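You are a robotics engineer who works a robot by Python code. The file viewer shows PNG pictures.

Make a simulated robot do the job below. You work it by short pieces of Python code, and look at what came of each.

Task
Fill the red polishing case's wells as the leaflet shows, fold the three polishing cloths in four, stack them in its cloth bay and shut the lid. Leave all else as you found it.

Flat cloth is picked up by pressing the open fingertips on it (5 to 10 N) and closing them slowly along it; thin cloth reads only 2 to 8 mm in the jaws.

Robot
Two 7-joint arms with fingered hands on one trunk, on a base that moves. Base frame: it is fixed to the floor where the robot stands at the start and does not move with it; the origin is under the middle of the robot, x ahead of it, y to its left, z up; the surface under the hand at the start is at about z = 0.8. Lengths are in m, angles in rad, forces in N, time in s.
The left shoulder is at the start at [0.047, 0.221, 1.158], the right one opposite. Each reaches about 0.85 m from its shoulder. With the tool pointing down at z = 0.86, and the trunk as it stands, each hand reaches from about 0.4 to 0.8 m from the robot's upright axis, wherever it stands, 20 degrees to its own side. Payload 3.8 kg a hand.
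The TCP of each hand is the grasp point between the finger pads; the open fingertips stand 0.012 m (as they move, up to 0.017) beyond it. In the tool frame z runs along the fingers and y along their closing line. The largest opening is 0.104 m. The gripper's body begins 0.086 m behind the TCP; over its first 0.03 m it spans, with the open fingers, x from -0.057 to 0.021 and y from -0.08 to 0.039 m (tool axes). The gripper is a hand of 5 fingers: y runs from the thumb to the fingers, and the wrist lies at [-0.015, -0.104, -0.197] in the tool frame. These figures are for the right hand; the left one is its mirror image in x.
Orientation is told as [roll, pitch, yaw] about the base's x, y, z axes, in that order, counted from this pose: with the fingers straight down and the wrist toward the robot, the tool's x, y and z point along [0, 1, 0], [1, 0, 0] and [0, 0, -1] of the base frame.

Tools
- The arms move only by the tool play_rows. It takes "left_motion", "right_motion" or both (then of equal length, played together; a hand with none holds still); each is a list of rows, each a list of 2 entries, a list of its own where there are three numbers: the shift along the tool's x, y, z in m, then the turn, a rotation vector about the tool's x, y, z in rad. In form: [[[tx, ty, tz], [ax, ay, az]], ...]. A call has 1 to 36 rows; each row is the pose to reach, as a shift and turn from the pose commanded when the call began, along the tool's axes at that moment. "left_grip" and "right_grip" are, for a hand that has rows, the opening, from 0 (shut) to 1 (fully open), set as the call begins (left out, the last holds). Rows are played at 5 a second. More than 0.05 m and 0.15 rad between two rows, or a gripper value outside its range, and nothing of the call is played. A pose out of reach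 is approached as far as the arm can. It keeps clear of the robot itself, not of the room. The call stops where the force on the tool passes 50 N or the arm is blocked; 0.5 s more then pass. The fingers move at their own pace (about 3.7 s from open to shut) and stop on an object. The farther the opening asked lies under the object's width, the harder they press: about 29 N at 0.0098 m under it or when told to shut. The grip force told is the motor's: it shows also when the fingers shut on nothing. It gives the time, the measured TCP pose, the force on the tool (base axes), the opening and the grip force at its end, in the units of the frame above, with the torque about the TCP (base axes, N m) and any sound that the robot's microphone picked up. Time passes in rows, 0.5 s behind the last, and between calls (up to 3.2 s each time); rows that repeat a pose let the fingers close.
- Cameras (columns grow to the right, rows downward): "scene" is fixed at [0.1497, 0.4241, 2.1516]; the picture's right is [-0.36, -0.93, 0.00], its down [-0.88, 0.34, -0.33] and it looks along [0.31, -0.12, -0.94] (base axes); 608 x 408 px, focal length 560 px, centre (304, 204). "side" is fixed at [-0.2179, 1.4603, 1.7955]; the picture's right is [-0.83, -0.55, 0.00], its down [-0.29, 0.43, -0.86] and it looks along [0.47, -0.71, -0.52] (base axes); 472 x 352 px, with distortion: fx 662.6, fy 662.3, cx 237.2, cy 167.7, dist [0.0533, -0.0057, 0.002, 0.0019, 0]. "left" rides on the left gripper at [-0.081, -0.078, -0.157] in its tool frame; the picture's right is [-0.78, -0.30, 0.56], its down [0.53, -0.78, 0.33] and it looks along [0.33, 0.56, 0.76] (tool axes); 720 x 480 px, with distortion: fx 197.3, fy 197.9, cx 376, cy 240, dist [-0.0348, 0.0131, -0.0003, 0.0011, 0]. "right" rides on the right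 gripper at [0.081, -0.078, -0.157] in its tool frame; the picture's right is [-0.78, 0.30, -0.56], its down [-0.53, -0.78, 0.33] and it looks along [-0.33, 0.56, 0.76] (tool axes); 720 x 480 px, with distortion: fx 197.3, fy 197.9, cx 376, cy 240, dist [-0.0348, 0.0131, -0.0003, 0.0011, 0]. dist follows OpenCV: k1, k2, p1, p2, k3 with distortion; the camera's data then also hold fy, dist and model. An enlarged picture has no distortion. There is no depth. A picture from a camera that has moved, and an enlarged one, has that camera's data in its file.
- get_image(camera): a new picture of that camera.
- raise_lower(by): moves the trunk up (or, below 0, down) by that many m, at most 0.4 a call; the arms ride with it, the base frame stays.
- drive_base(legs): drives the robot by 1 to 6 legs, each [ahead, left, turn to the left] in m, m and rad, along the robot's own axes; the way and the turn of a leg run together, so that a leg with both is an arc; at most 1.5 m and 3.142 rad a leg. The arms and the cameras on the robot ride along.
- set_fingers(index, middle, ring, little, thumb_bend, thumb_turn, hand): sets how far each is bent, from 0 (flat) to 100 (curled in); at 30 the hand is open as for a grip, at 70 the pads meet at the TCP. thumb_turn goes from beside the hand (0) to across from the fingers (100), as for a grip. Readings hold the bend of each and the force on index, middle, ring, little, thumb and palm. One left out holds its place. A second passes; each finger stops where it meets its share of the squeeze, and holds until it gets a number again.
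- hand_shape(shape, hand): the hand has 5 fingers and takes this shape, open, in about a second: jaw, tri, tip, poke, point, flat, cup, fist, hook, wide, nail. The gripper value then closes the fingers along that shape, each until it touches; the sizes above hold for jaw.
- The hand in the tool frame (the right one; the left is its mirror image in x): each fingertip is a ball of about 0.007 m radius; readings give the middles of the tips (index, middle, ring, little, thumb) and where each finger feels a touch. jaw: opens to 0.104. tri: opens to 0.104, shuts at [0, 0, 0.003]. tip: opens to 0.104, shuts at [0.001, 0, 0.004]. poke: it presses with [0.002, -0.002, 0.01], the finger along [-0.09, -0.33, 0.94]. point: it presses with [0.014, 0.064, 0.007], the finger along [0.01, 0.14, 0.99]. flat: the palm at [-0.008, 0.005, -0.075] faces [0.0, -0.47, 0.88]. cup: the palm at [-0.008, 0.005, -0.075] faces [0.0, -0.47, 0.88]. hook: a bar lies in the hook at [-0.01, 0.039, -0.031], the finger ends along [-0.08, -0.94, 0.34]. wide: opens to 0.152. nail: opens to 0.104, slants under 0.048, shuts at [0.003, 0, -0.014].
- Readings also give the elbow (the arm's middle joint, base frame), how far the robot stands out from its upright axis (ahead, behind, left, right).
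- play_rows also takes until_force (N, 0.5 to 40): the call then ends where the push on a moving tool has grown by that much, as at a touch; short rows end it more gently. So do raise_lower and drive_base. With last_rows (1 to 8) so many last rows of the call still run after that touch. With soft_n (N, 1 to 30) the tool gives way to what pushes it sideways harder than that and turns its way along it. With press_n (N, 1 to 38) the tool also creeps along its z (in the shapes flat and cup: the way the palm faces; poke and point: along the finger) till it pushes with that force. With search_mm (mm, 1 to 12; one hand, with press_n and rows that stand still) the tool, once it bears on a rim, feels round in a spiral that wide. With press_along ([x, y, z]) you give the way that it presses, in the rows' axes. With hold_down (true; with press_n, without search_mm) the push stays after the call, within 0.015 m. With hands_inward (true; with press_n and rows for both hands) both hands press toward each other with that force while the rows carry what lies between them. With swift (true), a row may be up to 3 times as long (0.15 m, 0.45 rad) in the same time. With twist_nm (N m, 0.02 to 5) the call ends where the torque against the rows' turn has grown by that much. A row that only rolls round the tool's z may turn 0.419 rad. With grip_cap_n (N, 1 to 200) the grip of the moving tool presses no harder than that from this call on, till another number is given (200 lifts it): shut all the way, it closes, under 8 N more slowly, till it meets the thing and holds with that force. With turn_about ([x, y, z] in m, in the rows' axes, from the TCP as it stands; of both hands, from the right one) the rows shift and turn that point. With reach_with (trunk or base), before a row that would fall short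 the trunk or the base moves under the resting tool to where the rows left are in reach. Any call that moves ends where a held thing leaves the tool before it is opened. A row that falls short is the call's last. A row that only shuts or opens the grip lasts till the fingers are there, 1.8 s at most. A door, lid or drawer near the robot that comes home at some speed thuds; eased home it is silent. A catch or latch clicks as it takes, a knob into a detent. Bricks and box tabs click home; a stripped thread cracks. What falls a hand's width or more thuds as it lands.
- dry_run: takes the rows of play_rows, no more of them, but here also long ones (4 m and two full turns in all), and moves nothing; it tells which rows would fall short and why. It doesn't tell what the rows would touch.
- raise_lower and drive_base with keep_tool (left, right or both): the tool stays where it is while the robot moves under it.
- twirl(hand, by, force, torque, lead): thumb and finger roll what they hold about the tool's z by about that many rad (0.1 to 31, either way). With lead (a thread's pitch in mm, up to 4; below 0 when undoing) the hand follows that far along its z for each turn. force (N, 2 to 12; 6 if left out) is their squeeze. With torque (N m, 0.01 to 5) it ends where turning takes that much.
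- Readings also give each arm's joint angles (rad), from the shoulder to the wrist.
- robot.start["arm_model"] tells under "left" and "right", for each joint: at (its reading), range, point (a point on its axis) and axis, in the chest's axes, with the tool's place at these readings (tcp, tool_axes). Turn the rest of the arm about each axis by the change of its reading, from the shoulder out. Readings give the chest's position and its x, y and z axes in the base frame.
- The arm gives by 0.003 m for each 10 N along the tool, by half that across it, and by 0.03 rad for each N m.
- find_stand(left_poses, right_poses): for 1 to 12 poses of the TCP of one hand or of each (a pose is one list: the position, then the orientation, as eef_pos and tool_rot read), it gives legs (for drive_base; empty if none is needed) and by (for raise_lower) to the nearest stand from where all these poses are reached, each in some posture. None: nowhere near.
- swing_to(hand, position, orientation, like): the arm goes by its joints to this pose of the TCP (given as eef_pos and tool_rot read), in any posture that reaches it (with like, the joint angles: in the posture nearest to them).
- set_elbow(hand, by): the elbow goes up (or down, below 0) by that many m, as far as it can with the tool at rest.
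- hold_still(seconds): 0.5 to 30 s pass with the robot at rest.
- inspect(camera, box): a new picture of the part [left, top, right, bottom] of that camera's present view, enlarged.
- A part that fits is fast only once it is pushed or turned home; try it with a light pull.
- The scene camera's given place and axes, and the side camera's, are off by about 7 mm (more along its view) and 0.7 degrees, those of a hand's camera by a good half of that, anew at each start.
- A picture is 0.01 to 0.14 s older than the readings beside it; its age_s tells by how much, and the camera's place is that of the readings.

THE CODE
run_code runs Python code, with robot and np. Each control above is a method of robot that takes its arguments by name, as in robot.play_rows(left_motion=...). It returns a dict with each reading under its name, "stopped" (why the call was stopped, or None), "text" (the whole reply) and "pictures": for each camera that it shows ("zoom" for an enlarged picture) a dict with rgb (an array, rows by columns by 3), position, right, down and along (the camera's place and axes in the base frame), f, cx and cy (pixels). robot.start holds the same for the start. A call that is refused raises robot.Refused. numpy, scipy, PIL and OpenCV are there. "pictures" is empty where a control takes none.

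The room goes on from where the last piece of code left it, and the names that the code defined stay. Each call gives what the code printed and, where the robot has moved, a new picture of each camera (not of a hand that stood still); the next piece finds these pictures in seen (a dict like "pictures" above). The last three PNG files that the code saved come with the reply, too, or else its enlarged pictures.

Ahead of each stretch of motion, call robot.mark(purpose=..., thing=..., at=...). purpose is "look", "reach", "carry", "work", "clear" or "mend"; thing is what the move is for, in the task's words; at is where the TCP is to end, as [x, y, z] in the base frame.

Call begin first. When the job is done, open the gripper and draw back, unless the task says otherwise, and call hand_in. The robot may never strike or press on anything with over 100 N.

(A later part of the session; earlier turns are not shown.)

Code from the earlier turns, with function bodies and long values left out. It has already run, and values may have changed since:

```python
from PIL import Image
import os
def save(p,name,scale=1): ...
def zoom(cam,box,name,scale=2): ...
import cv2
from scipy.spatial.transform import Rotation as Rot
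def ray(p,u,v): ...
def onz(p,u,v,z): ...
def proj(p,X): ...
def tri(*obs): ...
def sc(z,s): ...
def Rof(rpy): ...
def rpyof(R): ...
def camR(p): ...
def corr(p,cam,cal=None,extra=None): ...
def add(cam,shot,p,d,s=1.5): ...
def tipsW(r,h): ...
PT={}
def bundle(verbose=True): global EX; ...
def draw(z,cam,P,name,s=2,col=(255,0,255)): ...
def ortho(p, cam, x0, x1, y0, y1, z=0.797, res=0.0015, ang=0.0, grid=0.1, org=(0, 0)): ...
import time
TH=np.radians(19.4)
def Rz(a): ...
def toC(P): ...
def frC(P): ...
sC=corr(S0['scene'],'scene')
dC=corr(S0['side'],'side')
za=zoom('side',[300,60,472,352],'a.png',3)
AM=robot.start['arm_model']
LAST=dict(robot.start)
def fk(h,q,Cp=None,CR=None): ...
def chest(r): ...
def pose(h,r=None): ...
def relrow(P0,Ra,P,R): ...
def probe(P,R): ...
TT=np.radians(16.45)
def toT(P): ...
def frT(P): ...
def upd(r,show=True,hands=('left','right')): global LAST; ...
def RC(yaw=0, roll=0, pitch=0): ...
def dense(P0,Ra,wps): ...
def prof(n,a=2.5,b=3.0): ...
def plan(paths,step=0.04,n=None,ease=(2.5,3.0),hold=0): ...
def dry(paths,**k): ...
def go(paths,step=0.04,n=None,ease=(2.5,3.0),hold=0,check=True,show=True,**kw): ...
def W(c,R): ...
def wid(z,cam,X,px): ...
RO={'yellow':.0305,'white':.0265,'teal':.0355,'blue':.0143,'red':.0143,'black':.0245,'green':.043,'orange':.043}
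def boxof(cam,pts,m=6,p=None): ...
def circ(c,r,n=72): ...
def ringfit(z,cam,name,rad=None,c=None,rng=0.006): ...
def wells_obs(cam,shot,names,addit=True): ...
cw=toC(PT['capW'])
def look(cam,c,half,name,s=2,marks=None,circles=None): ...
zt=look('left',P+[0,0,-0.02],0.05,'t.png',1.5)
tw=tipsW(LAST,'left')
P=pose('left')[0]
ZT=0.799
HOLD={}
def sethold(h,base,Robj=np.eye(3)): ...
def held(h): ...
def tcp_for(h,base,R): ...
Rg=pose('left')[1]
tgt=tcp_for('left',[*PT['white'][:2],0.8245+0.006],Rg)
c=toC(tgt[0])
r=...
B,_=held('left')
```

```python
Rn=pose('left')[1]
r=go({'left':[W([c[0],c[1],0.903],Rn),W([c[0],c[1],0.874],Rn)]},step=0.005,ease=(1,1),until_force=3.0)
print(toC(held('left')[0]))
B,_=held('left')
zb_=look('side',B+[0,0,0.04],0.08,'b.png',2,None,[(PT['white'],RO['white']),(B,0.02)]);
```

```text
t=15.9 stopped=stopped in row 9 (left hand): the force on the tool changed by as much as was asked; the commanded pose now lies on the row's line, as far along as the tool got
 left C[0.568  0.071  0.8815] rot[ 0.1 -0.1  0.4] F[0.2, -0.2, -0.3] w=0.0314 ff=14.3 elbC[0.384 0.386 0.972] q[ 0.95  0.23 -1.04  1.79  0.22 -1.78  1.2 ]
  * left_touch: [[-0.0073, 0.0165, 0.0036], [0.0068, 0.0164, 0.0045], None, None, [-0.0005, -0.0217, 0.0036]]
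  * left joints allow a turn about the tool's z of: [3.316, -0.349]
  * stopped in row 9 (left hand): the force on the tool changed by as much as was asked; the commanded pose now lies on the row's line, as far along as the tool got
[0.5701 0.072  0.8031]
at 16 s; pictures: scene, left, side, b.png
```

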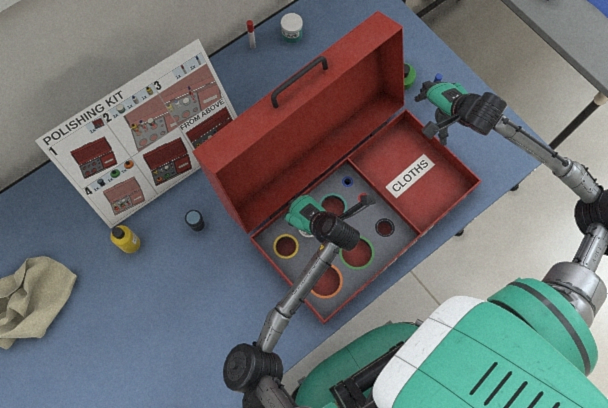

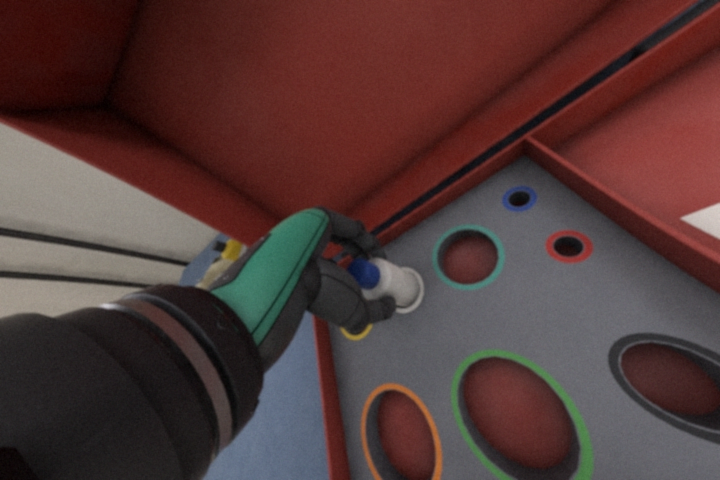

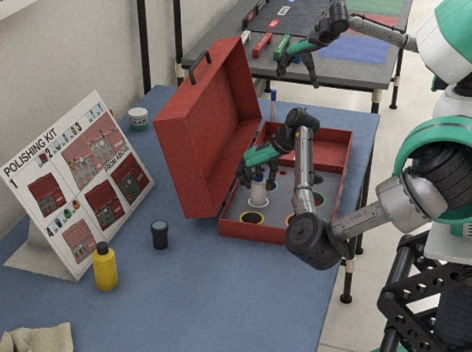

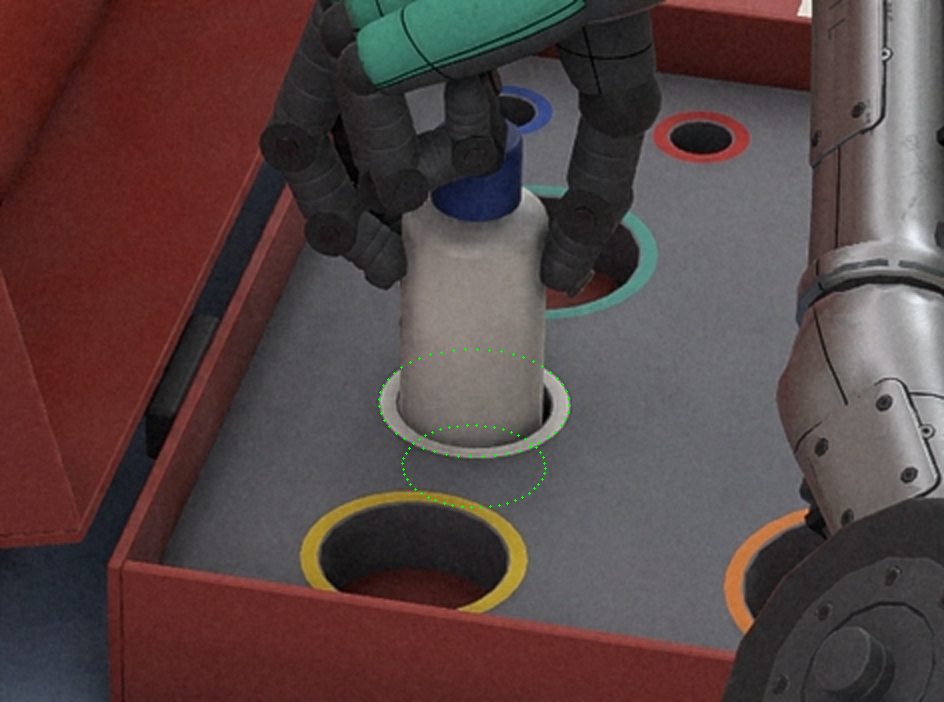

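```python
def release(h,grip,rows=2,**kw):
    return upd(robot.play_rows(**{h+'_motion':[[[0,0,0],[0,0,0]]]*rows,h+'_grip':grip},**kw),hands=(h,))
robot.mark(purpose='clear',thing='white bottle',at=[float(x) for x in frC([c[0],c[1],0.945])])
r=release('left',0.6,1)
cy=toC(PT['capY'])
robot.mark(purpose='reach',thing='yellow bottle',at=[float(x) for x in PT['capY'][:2]]+[0.877])
r=go({'left':[W([c[0],c[1],0.925],RC(0)),W([c[0]-0.002,c[1]+0.04,0.955],RC(0)),W([0.59,0.27,0.965],RC(0)),W([0.76,0.41,0.965],RC(0)),W([cy[0]-0.004,cy[1],0.93],RC(0)),W([cy[0]-0.004,cy[1],0.877],RC(0))]},step=0.04,left_grip=0.72,ease=(2.5,4))
P=pose('left')[0]
look('left',P+[0,0,-0.02],0.05,'a.png',1.5,tipsW(LAST,'left'),[(PT['capY'],0.0123),([*PT['capY'][:2],ZT],0.024)]);
look('side',P,0.08,'b.png',2,tipsW(LAST,'left'),[(PT['capY'],0.0123),([*PT['capY'][:2],ZT],0.024)]);
```

```text
t=17.6 stopped=None
 left C[0.5679 0.071  0.8815] rot[ 0.1 -0.2  0.4] F[-0.1, -0.1, 0.0] w=0.0625 ff=0.0 elbC[0.384 0.386 0.972] q[ 0.95  0.23 -1.04  1.79  0.22 -1.78  1.2 ]
  * left_mean force: [0.21, -0.05, 0.13]
  * right_mean force: [0.03, -0.05, -0.03]
  * left joints allow a turn about the tool's z of: [3.316, -0.349]
t=21.9 stopped=None
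 left C[0.8326 0.4286 0.8764] rot[-0.1  0.  -0.3] F[0.0, 0.0, 0.1] w=0.0758 ff=0.1 elbC[0.403 0.489 1.036] q[ 1.1   0.57 -0.52  0.95  0.63 -1.12  0.21]
  * left joints allow a turn about the tool's z of: [0.698, -1.047]
at 22 s; pictures: scene, left, side, a.png, b.png
```

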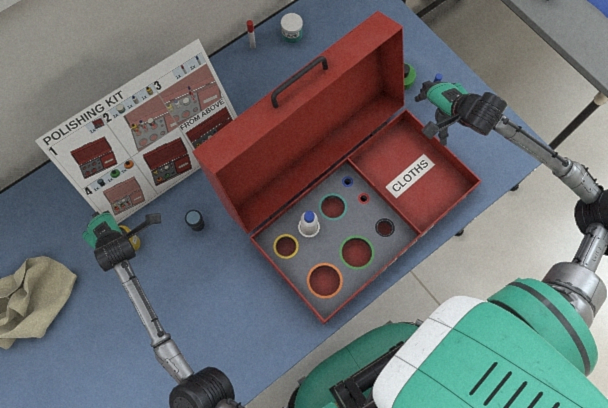

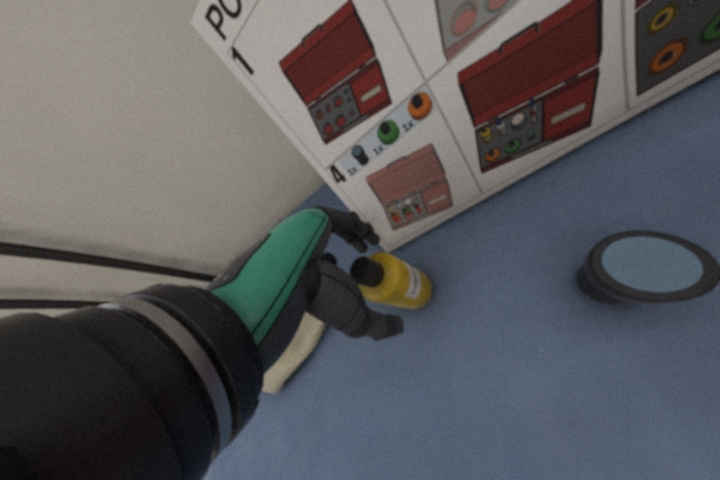

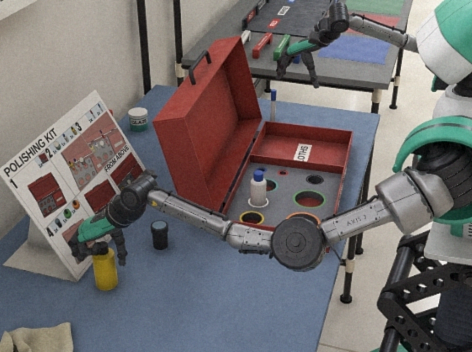

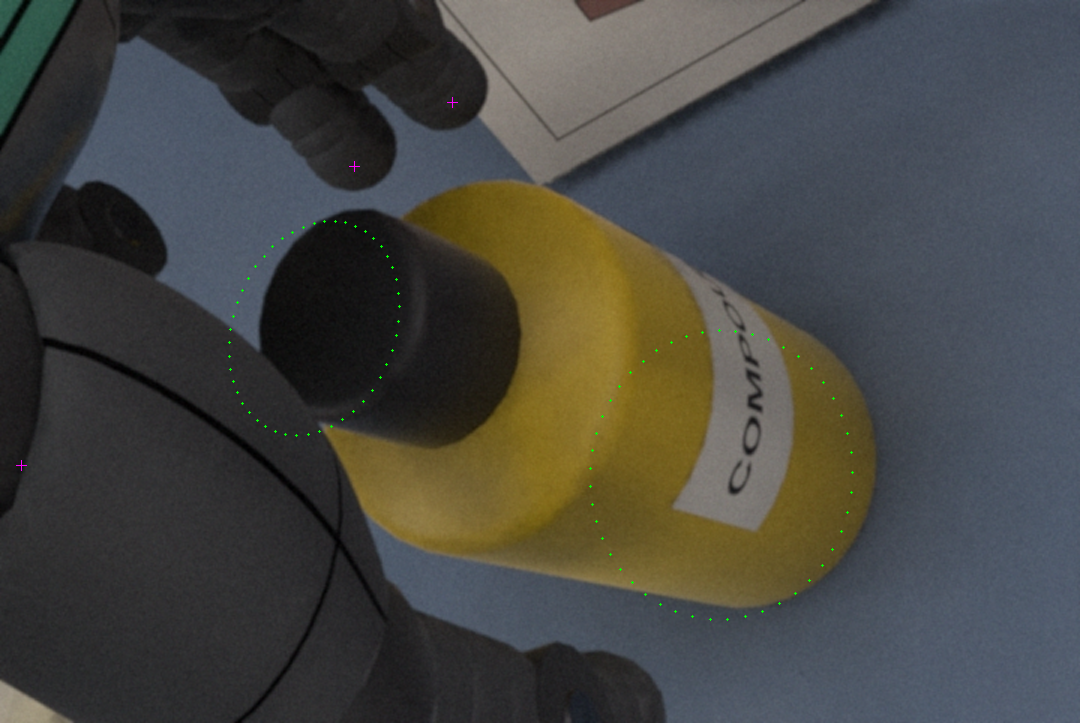

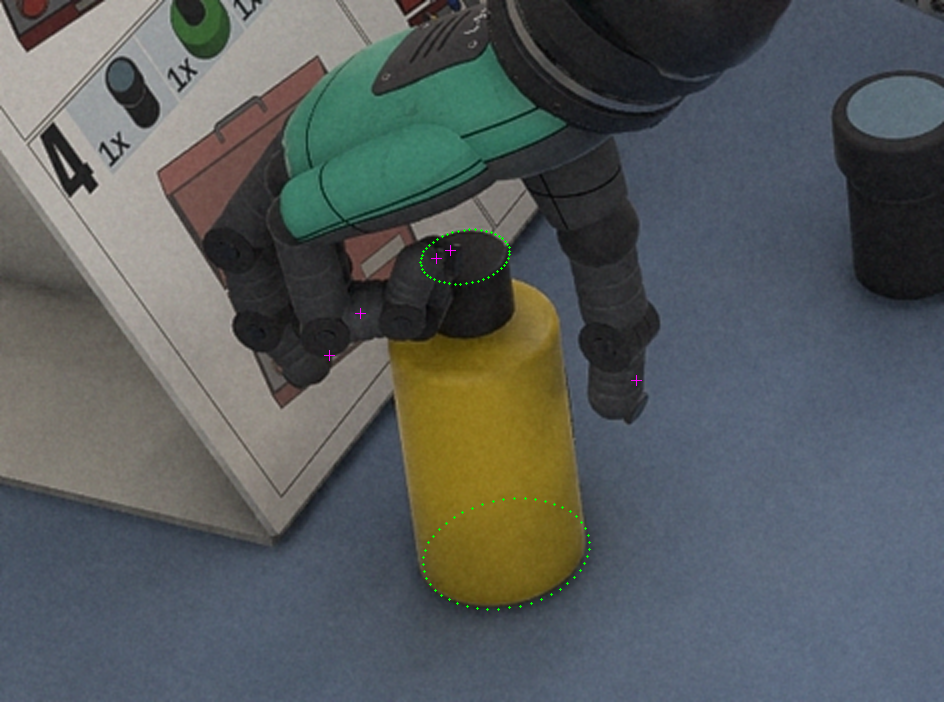

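```python
def nolook(cam,c,half,s=1.5):
    z=look(cam,c,half,'/tmp/t.png',s); return z
zt=nolook('left',P+[0,0,-0.02],0.05)
ya=onz(corr(zt,'left'),343.5,311.5,0.9086); print(toC(ya))
cya=toC(ya)
r=go({'left':[W([cya[0]-0.0035,cya[1]-0.001,0.877],RC(0))]},n=2,hold=5,left_grip=0.0,grip_cap_n=15)
P=pose('left')[0]
look('left',P+[0,0,-0.02],0.05,'a.png',1.5,tipsW(LAST,'left'),[(ya,0.0123),([*ya[:2],ZT],0.024)]);
```

```text
[0.8344 0.4248 0.9086]
t=23.8 stopped=None
 left C[0.8312 0.4232 0.8768] rot[0.  0.  0.2] F[0.0, -0.1, -0.1] w=0.0405 ff=15.3 elbC[0.403 0.491 1.038] q[ 1.1   0.58 -0.56  0.97  0.64 -1.12  0.25]
  * left_mean force: [0.14, 0.11, 0.09]
  * left_touch: [[-0.0078, 0.0204, 0.0034], [0.0071, 0.0206, 0.0045], None, None, [-0.0002, -0.0259, 0.0031]]
  * right_mean force: [-0.02, 0.08, -0.06]
  * left joints allow a turn about the tool's z of: [0.698, -1.047]
at 24 s; pictures: scene, left, side, t.png, a.png
```

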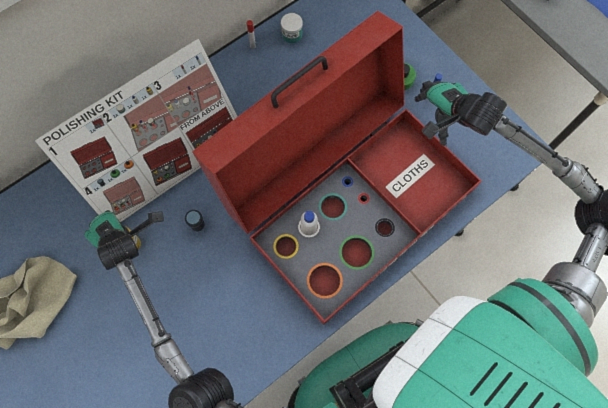

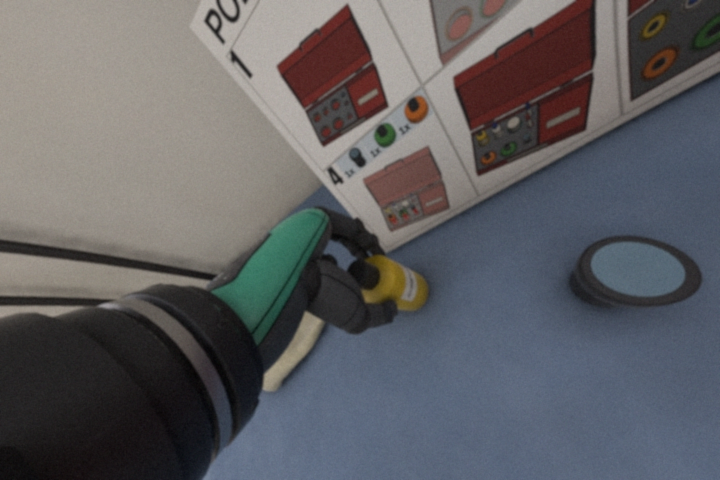

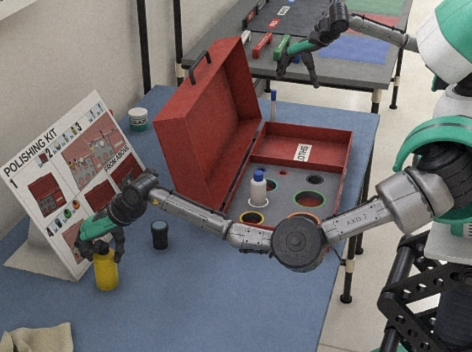

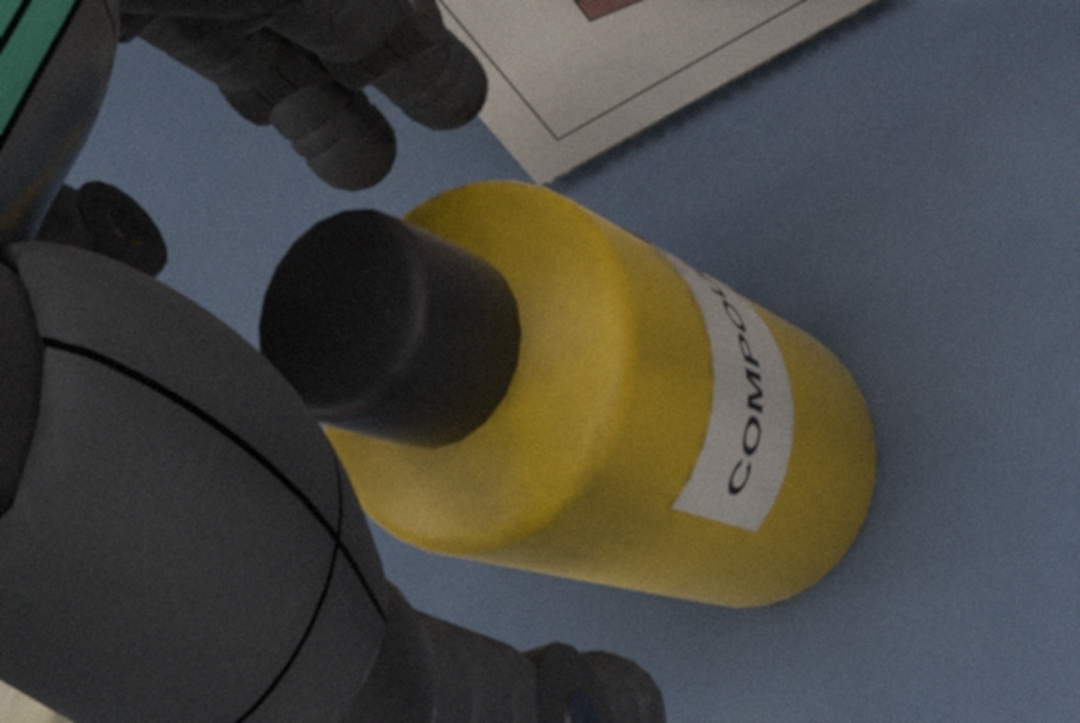

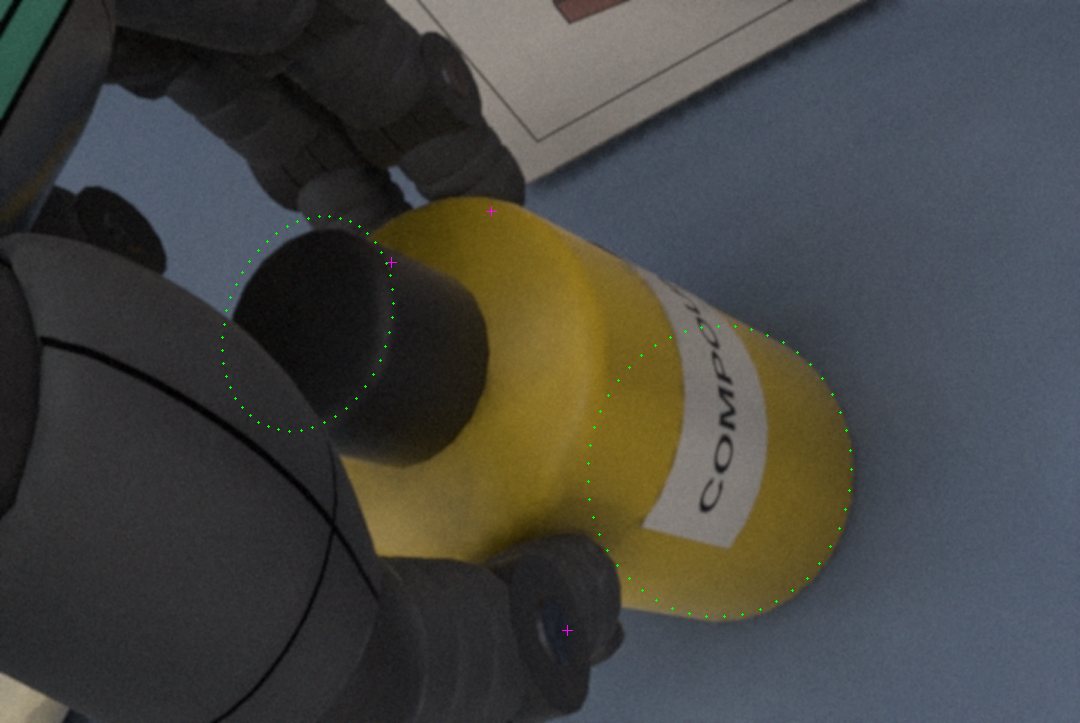

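```python
sethold('left',[*ya[:2],ZT]); Rg=pose('left')[1]
tgt=tcp_for('left',[*PT['yellow'][:2],0.8245+0.006],Rg); c=toC(tgt[0])
robot.mark(purpose='carry',thing='yellow bottle',at=[float(x) for x in tgt[0]-[0,0,0.028]])
r=go({'left':[W([0.826,0.423,0.91],Rg),W([0.75,0.40,0.95],Rg),W([0.585,0.26,0.955],Rg),W([c[0],c[1]+0.012,0.948],Rg),W([c[0],c[1],0.925],Rg),tgt]},step=0.035,hold=1)
B,_=held('left'); print(toC(B))
za_=look('left',B+[0,0,0.02],0.05,'a.png',1.5,None,[(PT['yellow'],RO['yellow']),(B,0.024)]);
zb_=look('side',B+[0,0,0.02],0.06,'b.png',2,None,[(PT['yellow'],RO['yellow']),(B,0.024)]);
```

```text
t=27.9 stopped=None
 left C[0.5667 0.1462 0.9078] rot[-0.2  0.   0.2] F[0.1, 0.1, -1.7] w=0.0378 ff=15.2 elbC[0.373 0.447 0.968] q[ 0.87  0.42 -0.89  2.02  0.29 -1.83  1.11]
  * left_touch: [[-0.007, 0.0202, 0.0037], [0.0069, 0.0211, 0.0043], None, None, [0.0004, -0.0262, 0.0029]]
  * left joints allow a turn about the tool's z of: [4.014, -0.349]
[0.5699 0.1475 0.83  ]
at 28 s; pictures: scene, left, side, a.png, b.png
```

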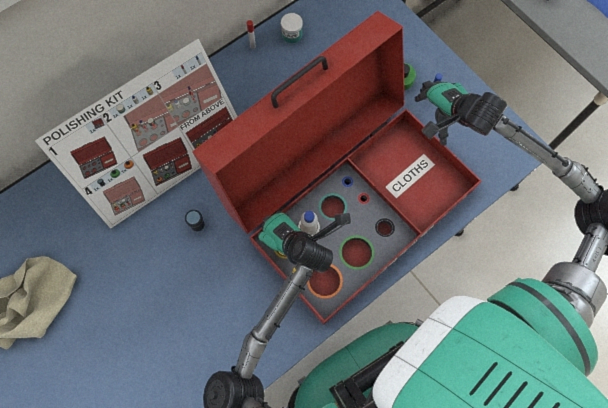

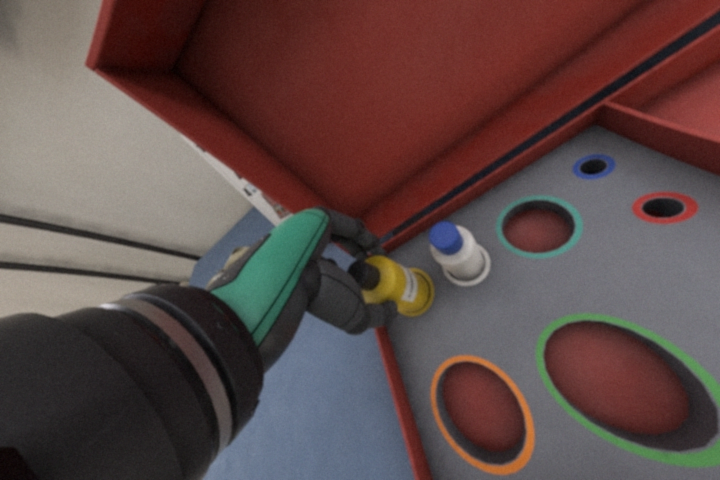

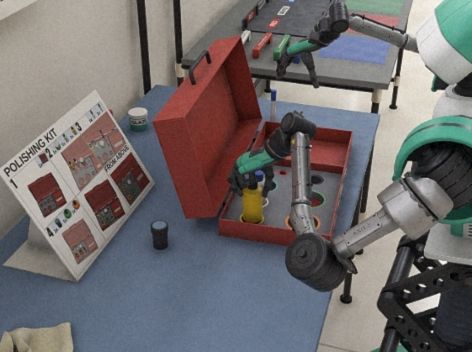

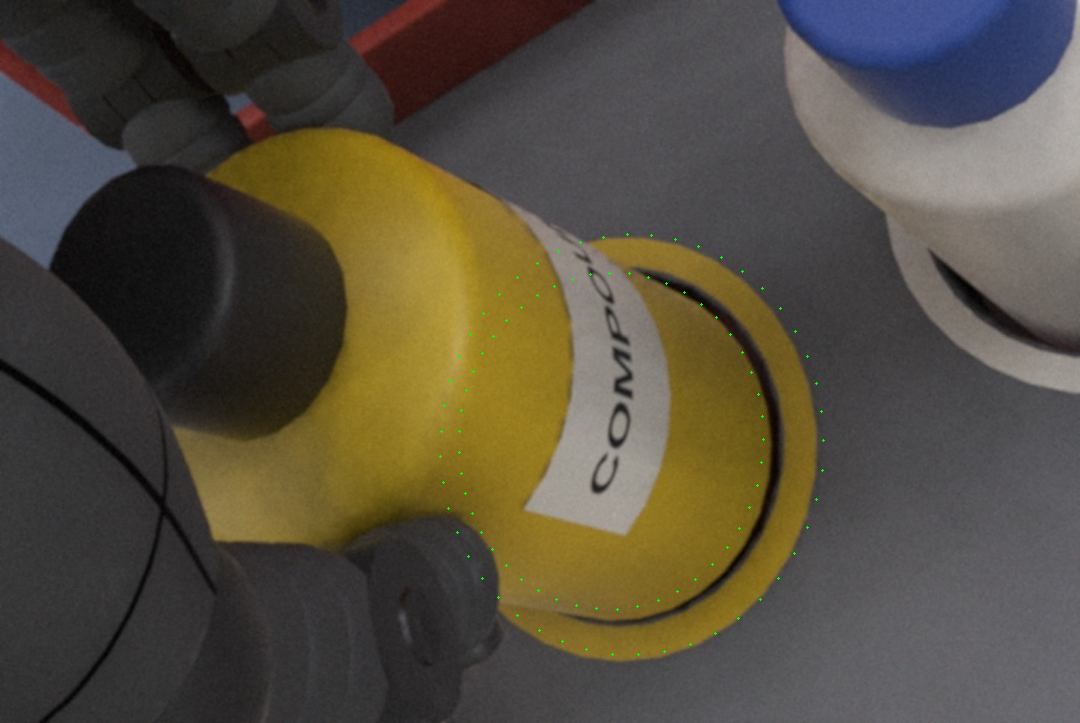

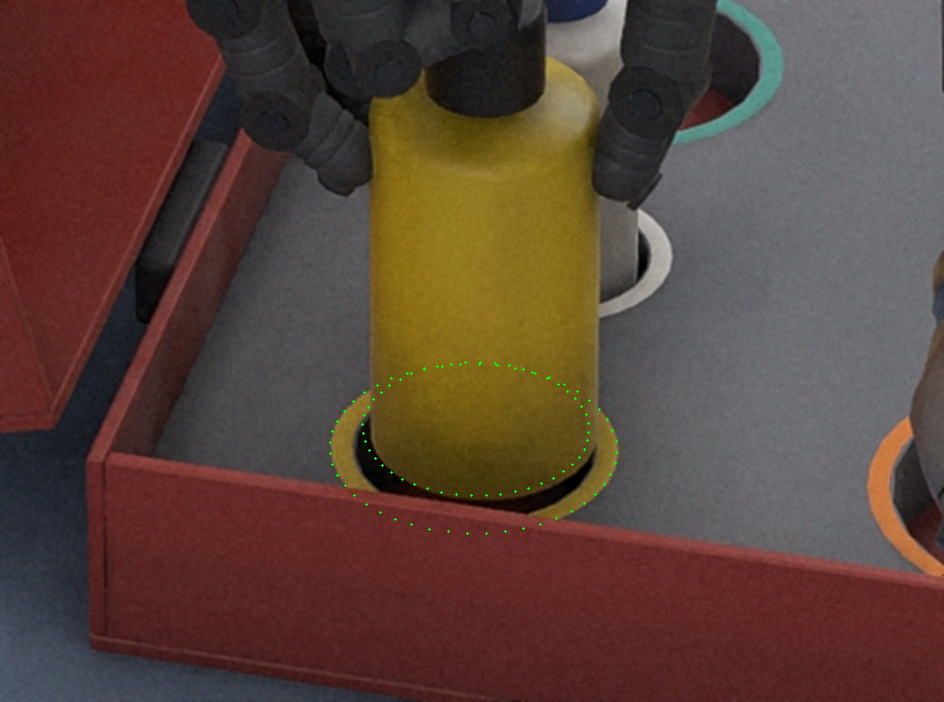

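```python
Pn,Rn=pose('left'); cn=toC(Pn)+[0.002,0.0006,0]
r=go({'left':[W([cn[0],cn[1],0.9055],Rn),W([cn[0],cn[1],0.874],Rn)]},step=0.005,ease=(2,1),until_force=3.5)
print(toC(held('left')[0]))
```

```text
t=30.1 stopped=stopped in row 9 (left hand): the force on the tool changed by as much as was asked; the commanded pose now lies on the row's line, as far along as the tool got
 left C[0.5684 0.1469 0.8833] rot[-0.2  0.   0.2] F[-0.1, -0.3, -1.0] w=0.0374 ff=15.2 elbC[0.364 0.452 0.961] q[ 0.83  0.44 -0.91  2.    0.26 -1.77  1.12]
  * left_touch: [[-0.0073, 0.0197, 0.0039], [0.0059, 0.0199, 0.0038], None, None, [0.0013, -0.0252, 0.0025]]
  * left joints allow a turn about the tool's z of: [4.014, -0.349]
  * stopped in row 9 (left hand): the force on the tool changed by as much as was asked; the commanded pose now lies on the row's line, as far along as the tool got
[0.5716 0.1483 0.8055]
at 30 s; pictures: scene, left, side
```

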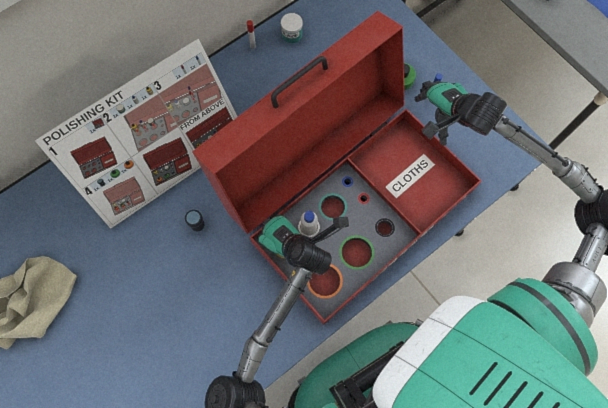

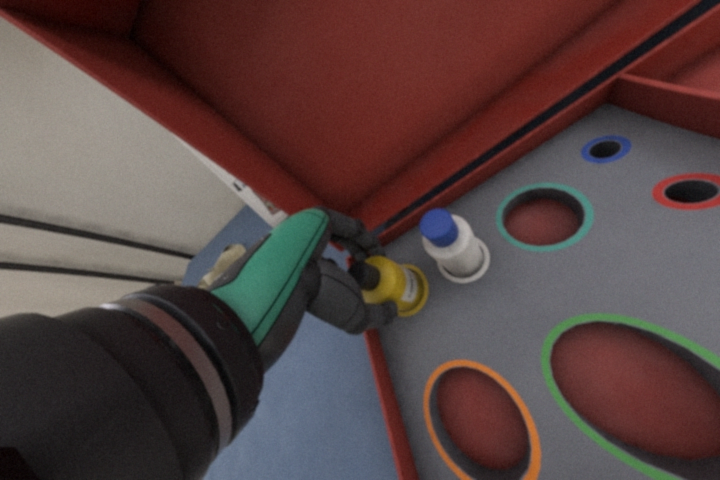

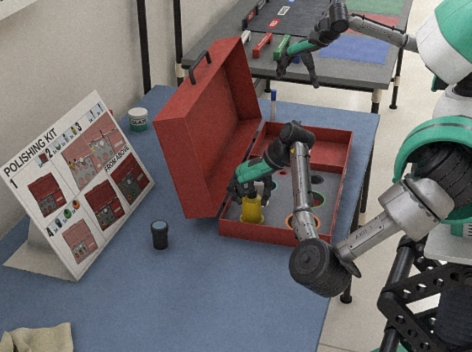

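```python
robot.mark(purpose='clear',thing='yellow bottle',at=[float(x) for x in frC([0.5,0.40,1.03])])
r=release('left',0.66,1)
r=go({'left':[W([cn[0],cn[1],0.93],RC(0)),W([cn[0]-0.01,cn[1]+0.06,0.975],RC(0)),W([0.51,0.40,1.03],RC(-5))]},step=0.04)
za_=look('side',PT['yellow']+[0,0,0.04],0.1,'a.png',2,[[*PT['yellow'][:2],0.9126],[*PT['white'][:2],0.9126]]);
zb_=zoom('scene',[360,0,470,130],'b.png',2)
zc_=zoom('right',[350,180,450,290],'c.png',1.5)
```

```text
t=31.8 stopped=None
 left C[0.5684 0.1468 0.8829] rot[-0.2 -0.1  0.2] F[0.0, 0.1, 0.2] w=0.0705 ff=0.0 elbC[0.364 0.452 0.961] q[ 0.83  0.44 -0.91  2.    0.26 -1.76  1.12]
  * left_mean force: [-0.06, -0.03, 0.06]
  * right_mean force: [0.08, 0.12, -0.03]
  * left joints allow a turn about the tool's z of: [4.014, -0.349]
t=34.7 stopped=None
 left C[0.5106 0.4002 1.0311] rot[ 0.3 -0.1 -5.2] F[0.2, -0.1, 0.2] w=0.0705 ff=0.1 elbC[0.235 0.651 1.064] q[ 0.15  1.2   0.36  2.47  1.12 -1.66  0.77]
  * left joints allow a turn about the tool's z of: [3.84, -0.698]
at 35 s; pictures: scene, left, side, a.png, b.png, c.png
```

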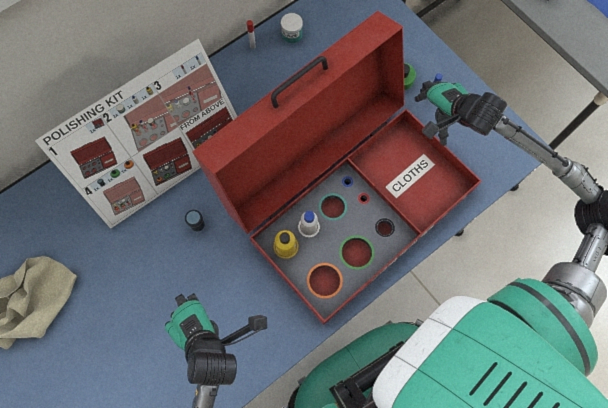

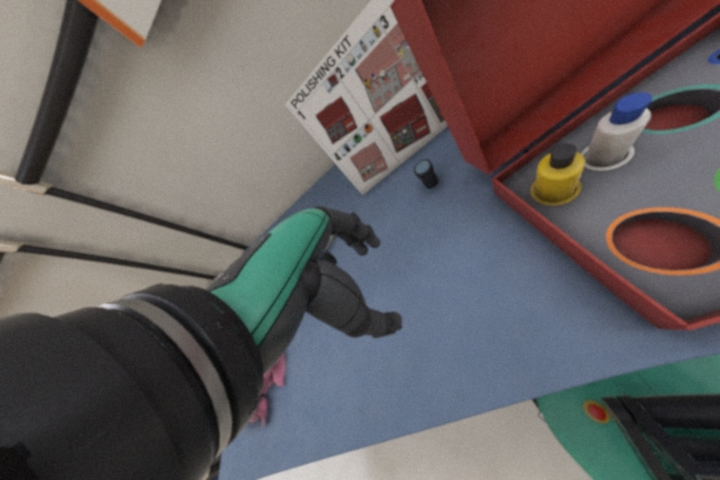

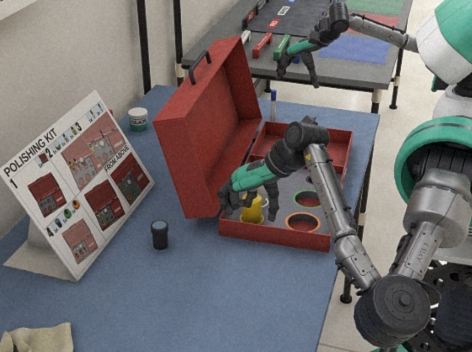

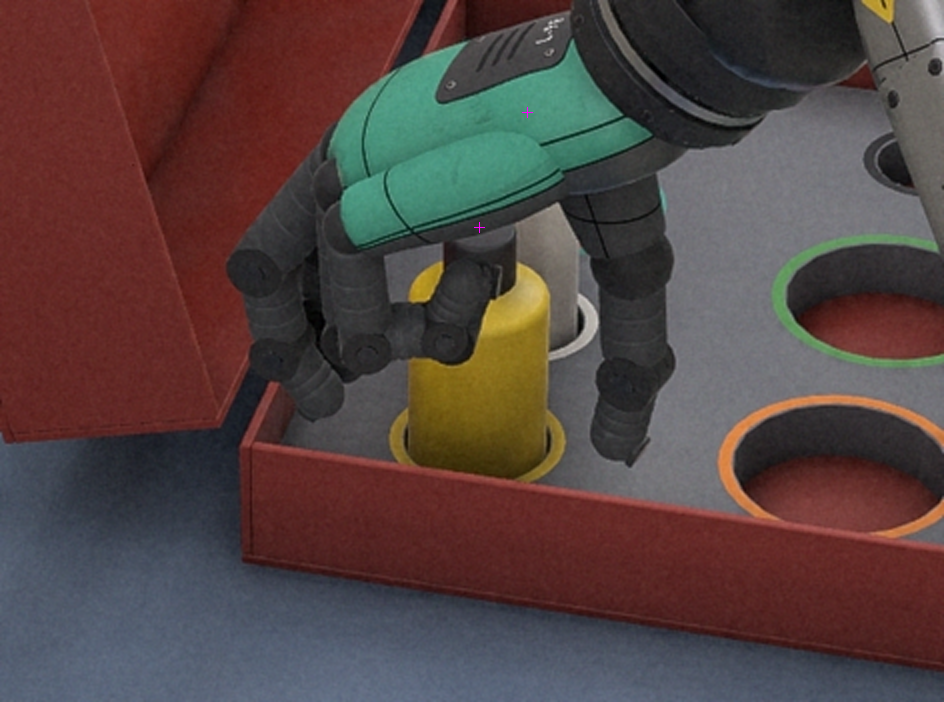

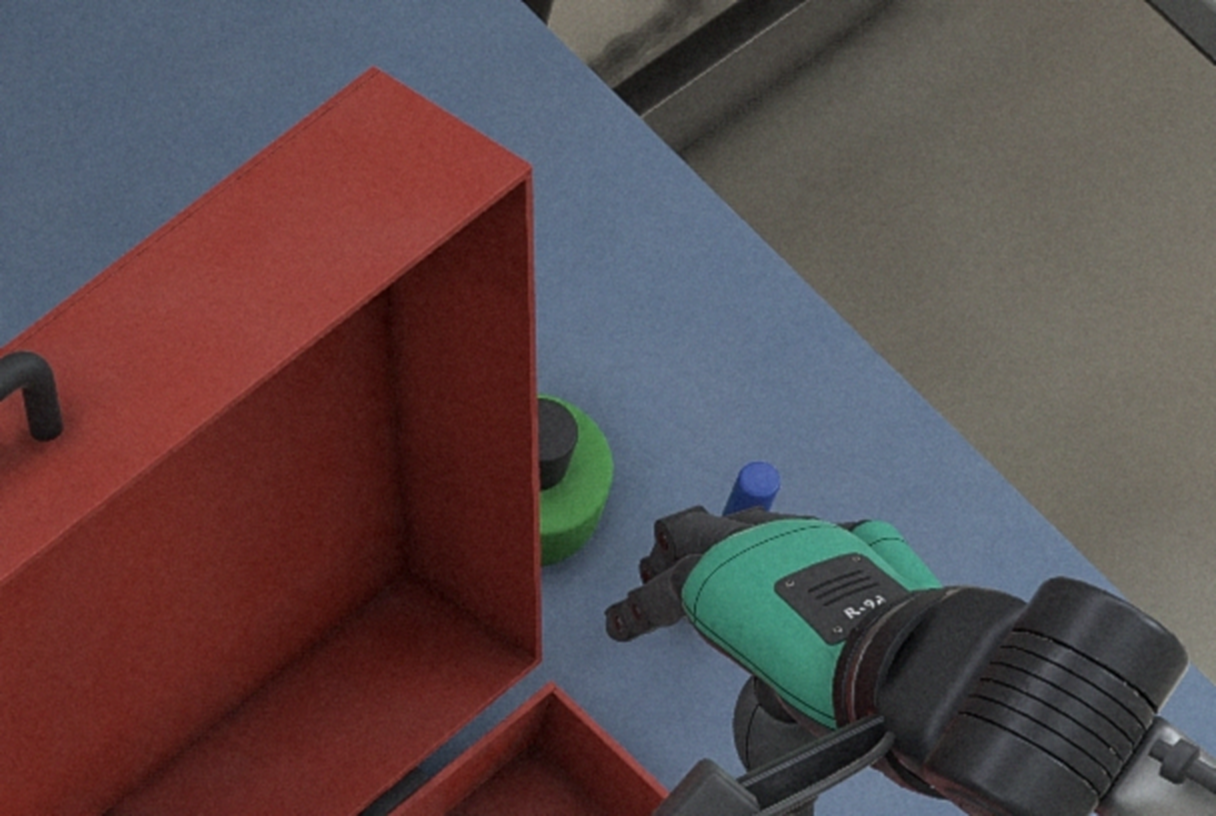

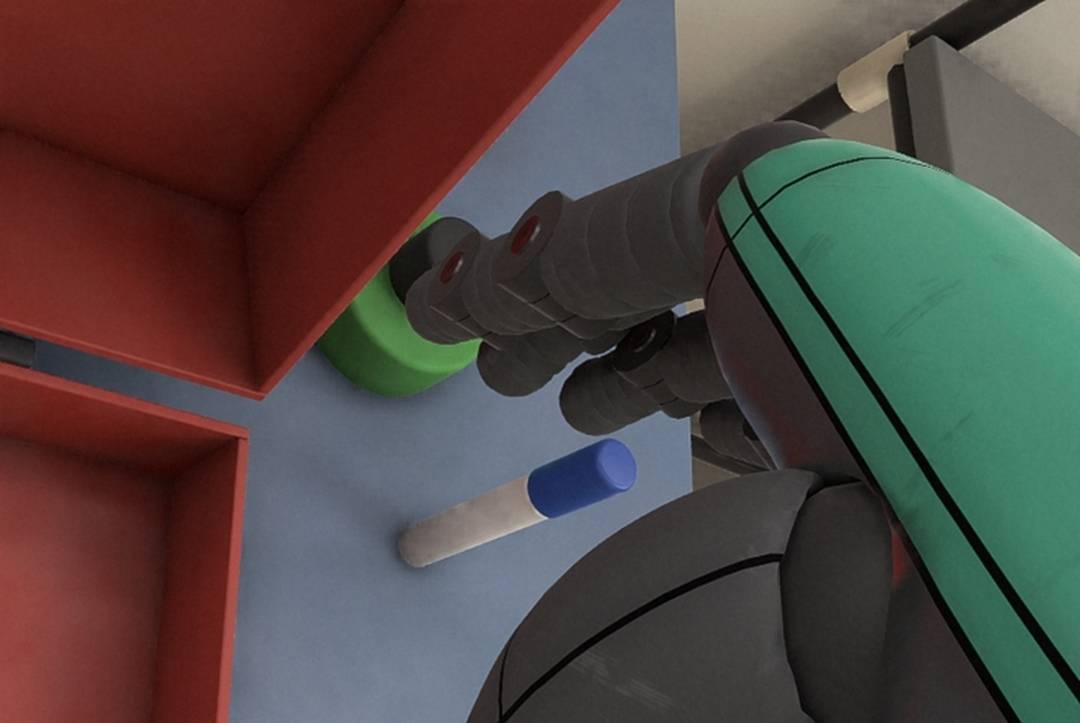

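```python
Zb=corr(sc(zb_,2),'scene'); Zc=corr(sc(zc_,1.5),'right'); Za=corr(sc(za,3),'side')
X,e=tri((Zb,760,479),(Zc,617,464),(Za,648,110)); print('penB',toC(X),e); PT['penB']=X
def onv(p,u,v,vC):
    o,d=ray(p,u,v); o=toC(o); d=toC(d); return o+d*(vC-o[1])/d[1]
print('lid R top front',onv(Zb,531,167,-0.329),'R top back',onv(Zb,375,67,-0.329))
print('lid L top back',onv(Za,214,220,0.199),'L bottom back',onv(Za,331,573,0.199),'Ltf',onv(Za,328,209,0.199),'Lbf',onv(Za,436,560,0.199))
print('handle',[ (toC(tri((sC,*a),(Za,*b))[0])) for a,b in (((277,107),(357,86)),((273,96),(349,45)))], toC(onz(sC,325,69,1.10)))
for z in (0.845,0.85,0.855,0.86): print(z,toC(onz(Zb,545,427,z)))
print('green base',toC(onz(Zb,556,563,0.8)),toC(onz(Zc,395,395,0.8)),toC(onz(Zc,320,350,0.8)))
print('leaflet',toC(onz(Za,218,447,0.8)),toC(onz(sC,109,228,0.8)),toC(tri((sC,199,40),(dC,97,90))[0]))
print('wall?',toT(onz(sC,0,194,0.8)))
```

```text
penB [ 0.6336 -0.4283  0.9055] [0.0005 0.0002 0.0003]
lid R top front [ 0.7157 -0.329   1.1139] R top back [ 0.7912 -0.329   1.0951]
lid L top back [0.79   0.199  1.0963] L bottom back [0.725 0.199 0.834] Ltf [0.714  0.199  1.1134] Lbf [0.6503 0.199  0.8577]
handle [array([0.7534, 0.006 , 1.1059]), array([0.761 , 0.0057, 1.1368])] [ 0.7549 -0.1343  1.1   ]
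0.845 [ 0.7289 -0.4148  0.845 ]
0.85 [ 0.7272 -0.4119  0.85  ]
0.855 [ 0.7255 -0.409   0.855 ]
0.86 [ 0.7238 -0.4061  0.86  ]
green base [ 0.6921 -0.3961  0.8   ] [ 0.6922 -0.4155  0.8   ] [ 0.7015 -0.3811  0.8   ]
leaflet [0.8748 0.0197 0.8   ] [0.9057 0.4454 0.8   ] [1.0161 0.0144 1.0649]
wall? [1.1325 0.6615 0.8   ]
at 35 s; pictures: none, as the robot has not moved
```

```python
def rodr(a,t):
    K=np.array([[0,-a[2],a[1]],[a[2],0,-a[0]],[-a[1],a[0],0]]); return np.eye(3)+np.sin(t)*K+(1-np.cos(t))*K@K
AMn={h:dict(p=np.array(AM[h]['point']),a=np.array(AM[h]['axis'])/np.linalg.norm(AM[h]['axis'],axis=1)[:,None],at=np.array(AM[h]['at']),tcp=np.array(AM[h]['tcp']),R=np.array(AM[h]['tool_axes']).T,lo=np.array(AM[h]['range'])[:,0],hi=np.array(AM[h]['range'])[:,1]) for h in AM}
def fk(h,q,Cp,CR,jac=False):
    m=AMn[h]; R=CR.copy(); t=Cp.copy(); pts=np.zeros((7,3)); ax=np.zeros((7,3))
    for i in range(7):
        p=m['p'][i]; pts[i]=R@p+t; ax[i]=R@m['a'][i]
        Ri=rodr(m['a'][i],q[i]-m['at'][i]); t=t+R@(p-Ri@p); R=R@Ri
    P=R@m['tcp']+t; RT=R@m['R']
    if jac: return P,RT,pts,np.vstack([np.cross(ax,P-pts).T,ax.T])
    return P,RT,pts
def ik(h,P,R,q0,Cp,CR,it=60,marg=0.05,elb=None):
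    m=AMn[h]; q=np.array(q0,float)
    for k in range(it):
        p,r,pts,J=fk(h,q,Cp,CR,True); e=np.r_[P-p,0.3*Rot.from_matrix(R@r.T).as_rotvec()]; J[3:]*=0.3
        if np.linalg.norm(e)<3e-4: break
        act=np.ones(7)
        for _ in range(3):
            Ja=J*act; dq=Ja.T@np.linalg.solve(Ja@Ja.T+4e-4*np.eye(6),e)
            bad=((q<=m['lo']+marg+1e-6)&(dq<0))|((q>=m['hi']-marg-1e-6)&(dq>0))
            if not bad.any(): break
            act[bad]=0
        dq*=min(1,0.35/max(1e-9,np.abs(dq).max())); q=np.clip(q+dq,m['lo']+marg,m['hi']-marg)
    return q,np.linalg.norm(e)
CH={0.0:(0.0031,1.1633,0.129),-0.1:(0.035,1.068,0.23)}
def chestat(x,y,hd,by=0.0):
    dx,z,t=CH[by]; return np.array([x+dx*np.cos(hd),y+dx*np.sin(hd),z]),Rz(hd)@Rot.from_euler('y',t).as_matrix()
def spheres(h,P,R,pts,fing=True):
    s=-1 if h=='left' else 1; out=[]; nm=[]
    for t in np.linspace(0,1,6): out.append([*(pts[1]+(pts[3]-pts[1])*t),0.055 if t<.5 else 0.04]); nm.append('upper')
    out.append([*pts[3],0.062]); nm.append('elbow')
    for t in np.linspace(0.15,0.9,8): out.append([*(pts[3]+(pts[5]-pts[3])*t),0.035]); nm.append('fore')
    out.append([*pts[5],0.055]); nm.append('wrist')
    L=[(-.015,-.07,-.153,.045,'w2'),(-.015,-.04,-.115,.042,'hand'),(-.017,.005,-.09,.04,'hand'),(.081,-.078,-.157,.03,'cam'),(.04,-.075,-.155,.02,'cam')]
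    if fing: L+=[(-.005,.04,-.04,.025,'fing'),(-.035,.02,-.04,.025,'fing'),(0,-.045,-.035,.018,'thumb')]
    for x,y,z,r_,n in L: out.append([*(P+R@[s*x,y,z]),r_]); nm.append(n)
    return np.array(out),nm
def boxd(X,c,ax,half):
    q=np.abs((X-c)@ax)-half; return np.linalg.norm(np.maximum(q,0),axis=1)+np.minimum(q.max(1),0)
def cyld(X,c,r,z1):
    a=np.hypot(X[:,0]-c[0],X[:,1]-c[1])-r; b=X[:,2]-z1; return np.hypot(np.maximum(a,0),np.maximum(b,0))+np.minimum(np.maximum(a,b),0)
la=np.radians(14.3); LAX=np.array([[np.sin(la),0,np.cos(la)],[0,1,0],[np.cos(la),0,-np.sin(la)]]).T
LC=np.array([0.649,-0.065,0.856])+LAX[:,0]*0.133+LAX[:,2]*0.039
CYL={'penB':((0.634,-0.428),0.009,0.907),'padG':((0.727,-0.412),0.036,0.852),'penR':((1.076,-0.167),0.009,0.909),'jar':((1.035,-0.277),0.031,0.857),'bw':((0.57,0.072),0.02,0.913),'by':((0.57,0.147),0.024,0.913),'loupe':((0.765,0.274),0.021,0.863)}
def clear(h,P,R,pts,skip=(),fing=True):
    S,nm=spheres(h,P,R,pts,fing); X=toC(S[:,:3]); r_=S[:,3]
    D={'lid':boxd(X,LC,LAX,np.array([0.133,0.265,0.039])),'case':boxd(X,np.array([0.505,-0.064,0.82]),np.eye(3),np.array([0.134,0.265,0.028])),
       'table':boxd(toT(S[:,:3]),np.array([0.731,0.45,0.775]),np.eye(3),np.array([0.403,1.0,0.025])),'wall':1.16-toT(S[:,:3])[:,0]}
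    for k,(c,rr,z1) in CYL.items():
        if k not in skip: D[k]=cyld(X,c,rr,z1)
    return {k:(float((d-r_).min()),nm[int((d-r_).argmin())]) for k,d in D.items() if k not in skip}
def worst(d,n=2): return [(k,round(v[0],3),v[1]) for k,v in sorted(d.items(),key=lambda kv:kv[1][0])[:n]]
rng=np.random.default_rng(0); t0=time.time()
def bestgrasp(stand,by,tc,skip,yaws=(0,20,40,60,80),rolls=(0,-20,-35,-50),seeds=3):
    b=frT([stand[0],stand[1],0]); Cp,CR=chestat(b[0],b[1],TT+np.radians(stand[2]),by); res=[]
    for yw in yaws:
        for ro in rolls:
            R=RC(yw,ro); P=frC(tc)
            Wp=P+R@[-0.015,-0.1045,-0.1973]; sh=Cp+CR@AMn['right']['p'][1]; dist=np.linalg.norm(Wp-sh)
            if dist>0.612: continue
            for s in range(seeds):
                q0=np.array([1.0,0.8,[0.3,-0.5,-1.2][s],1.0,0.5,-0.8,0.3]); q,e=ik('right',P,R,q0,Cp,CR,30)
                if e<1e-3:
                    d=clear('right',*fk('right',q,Cp,CR),skip=skip,fing=False); res.append((min(v[0] for v in d.values()),yw,ro,round(dist,3),np.round(q,2),worst(d),np.round(toC(fk('right',q,Cp,CR)[2][3]),2)))
    return sorted(res,key=lambda a:-a[0])
print(RC(0,-30)[:,2]@Rz(TH), RC(0,30)[:,2]@Rz(TH))
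```

```text
[-0.    -0.5   -0.866] [ 0.     0.5   -0.866]
at 35 s; pictures: none, as the robot has not moved
```

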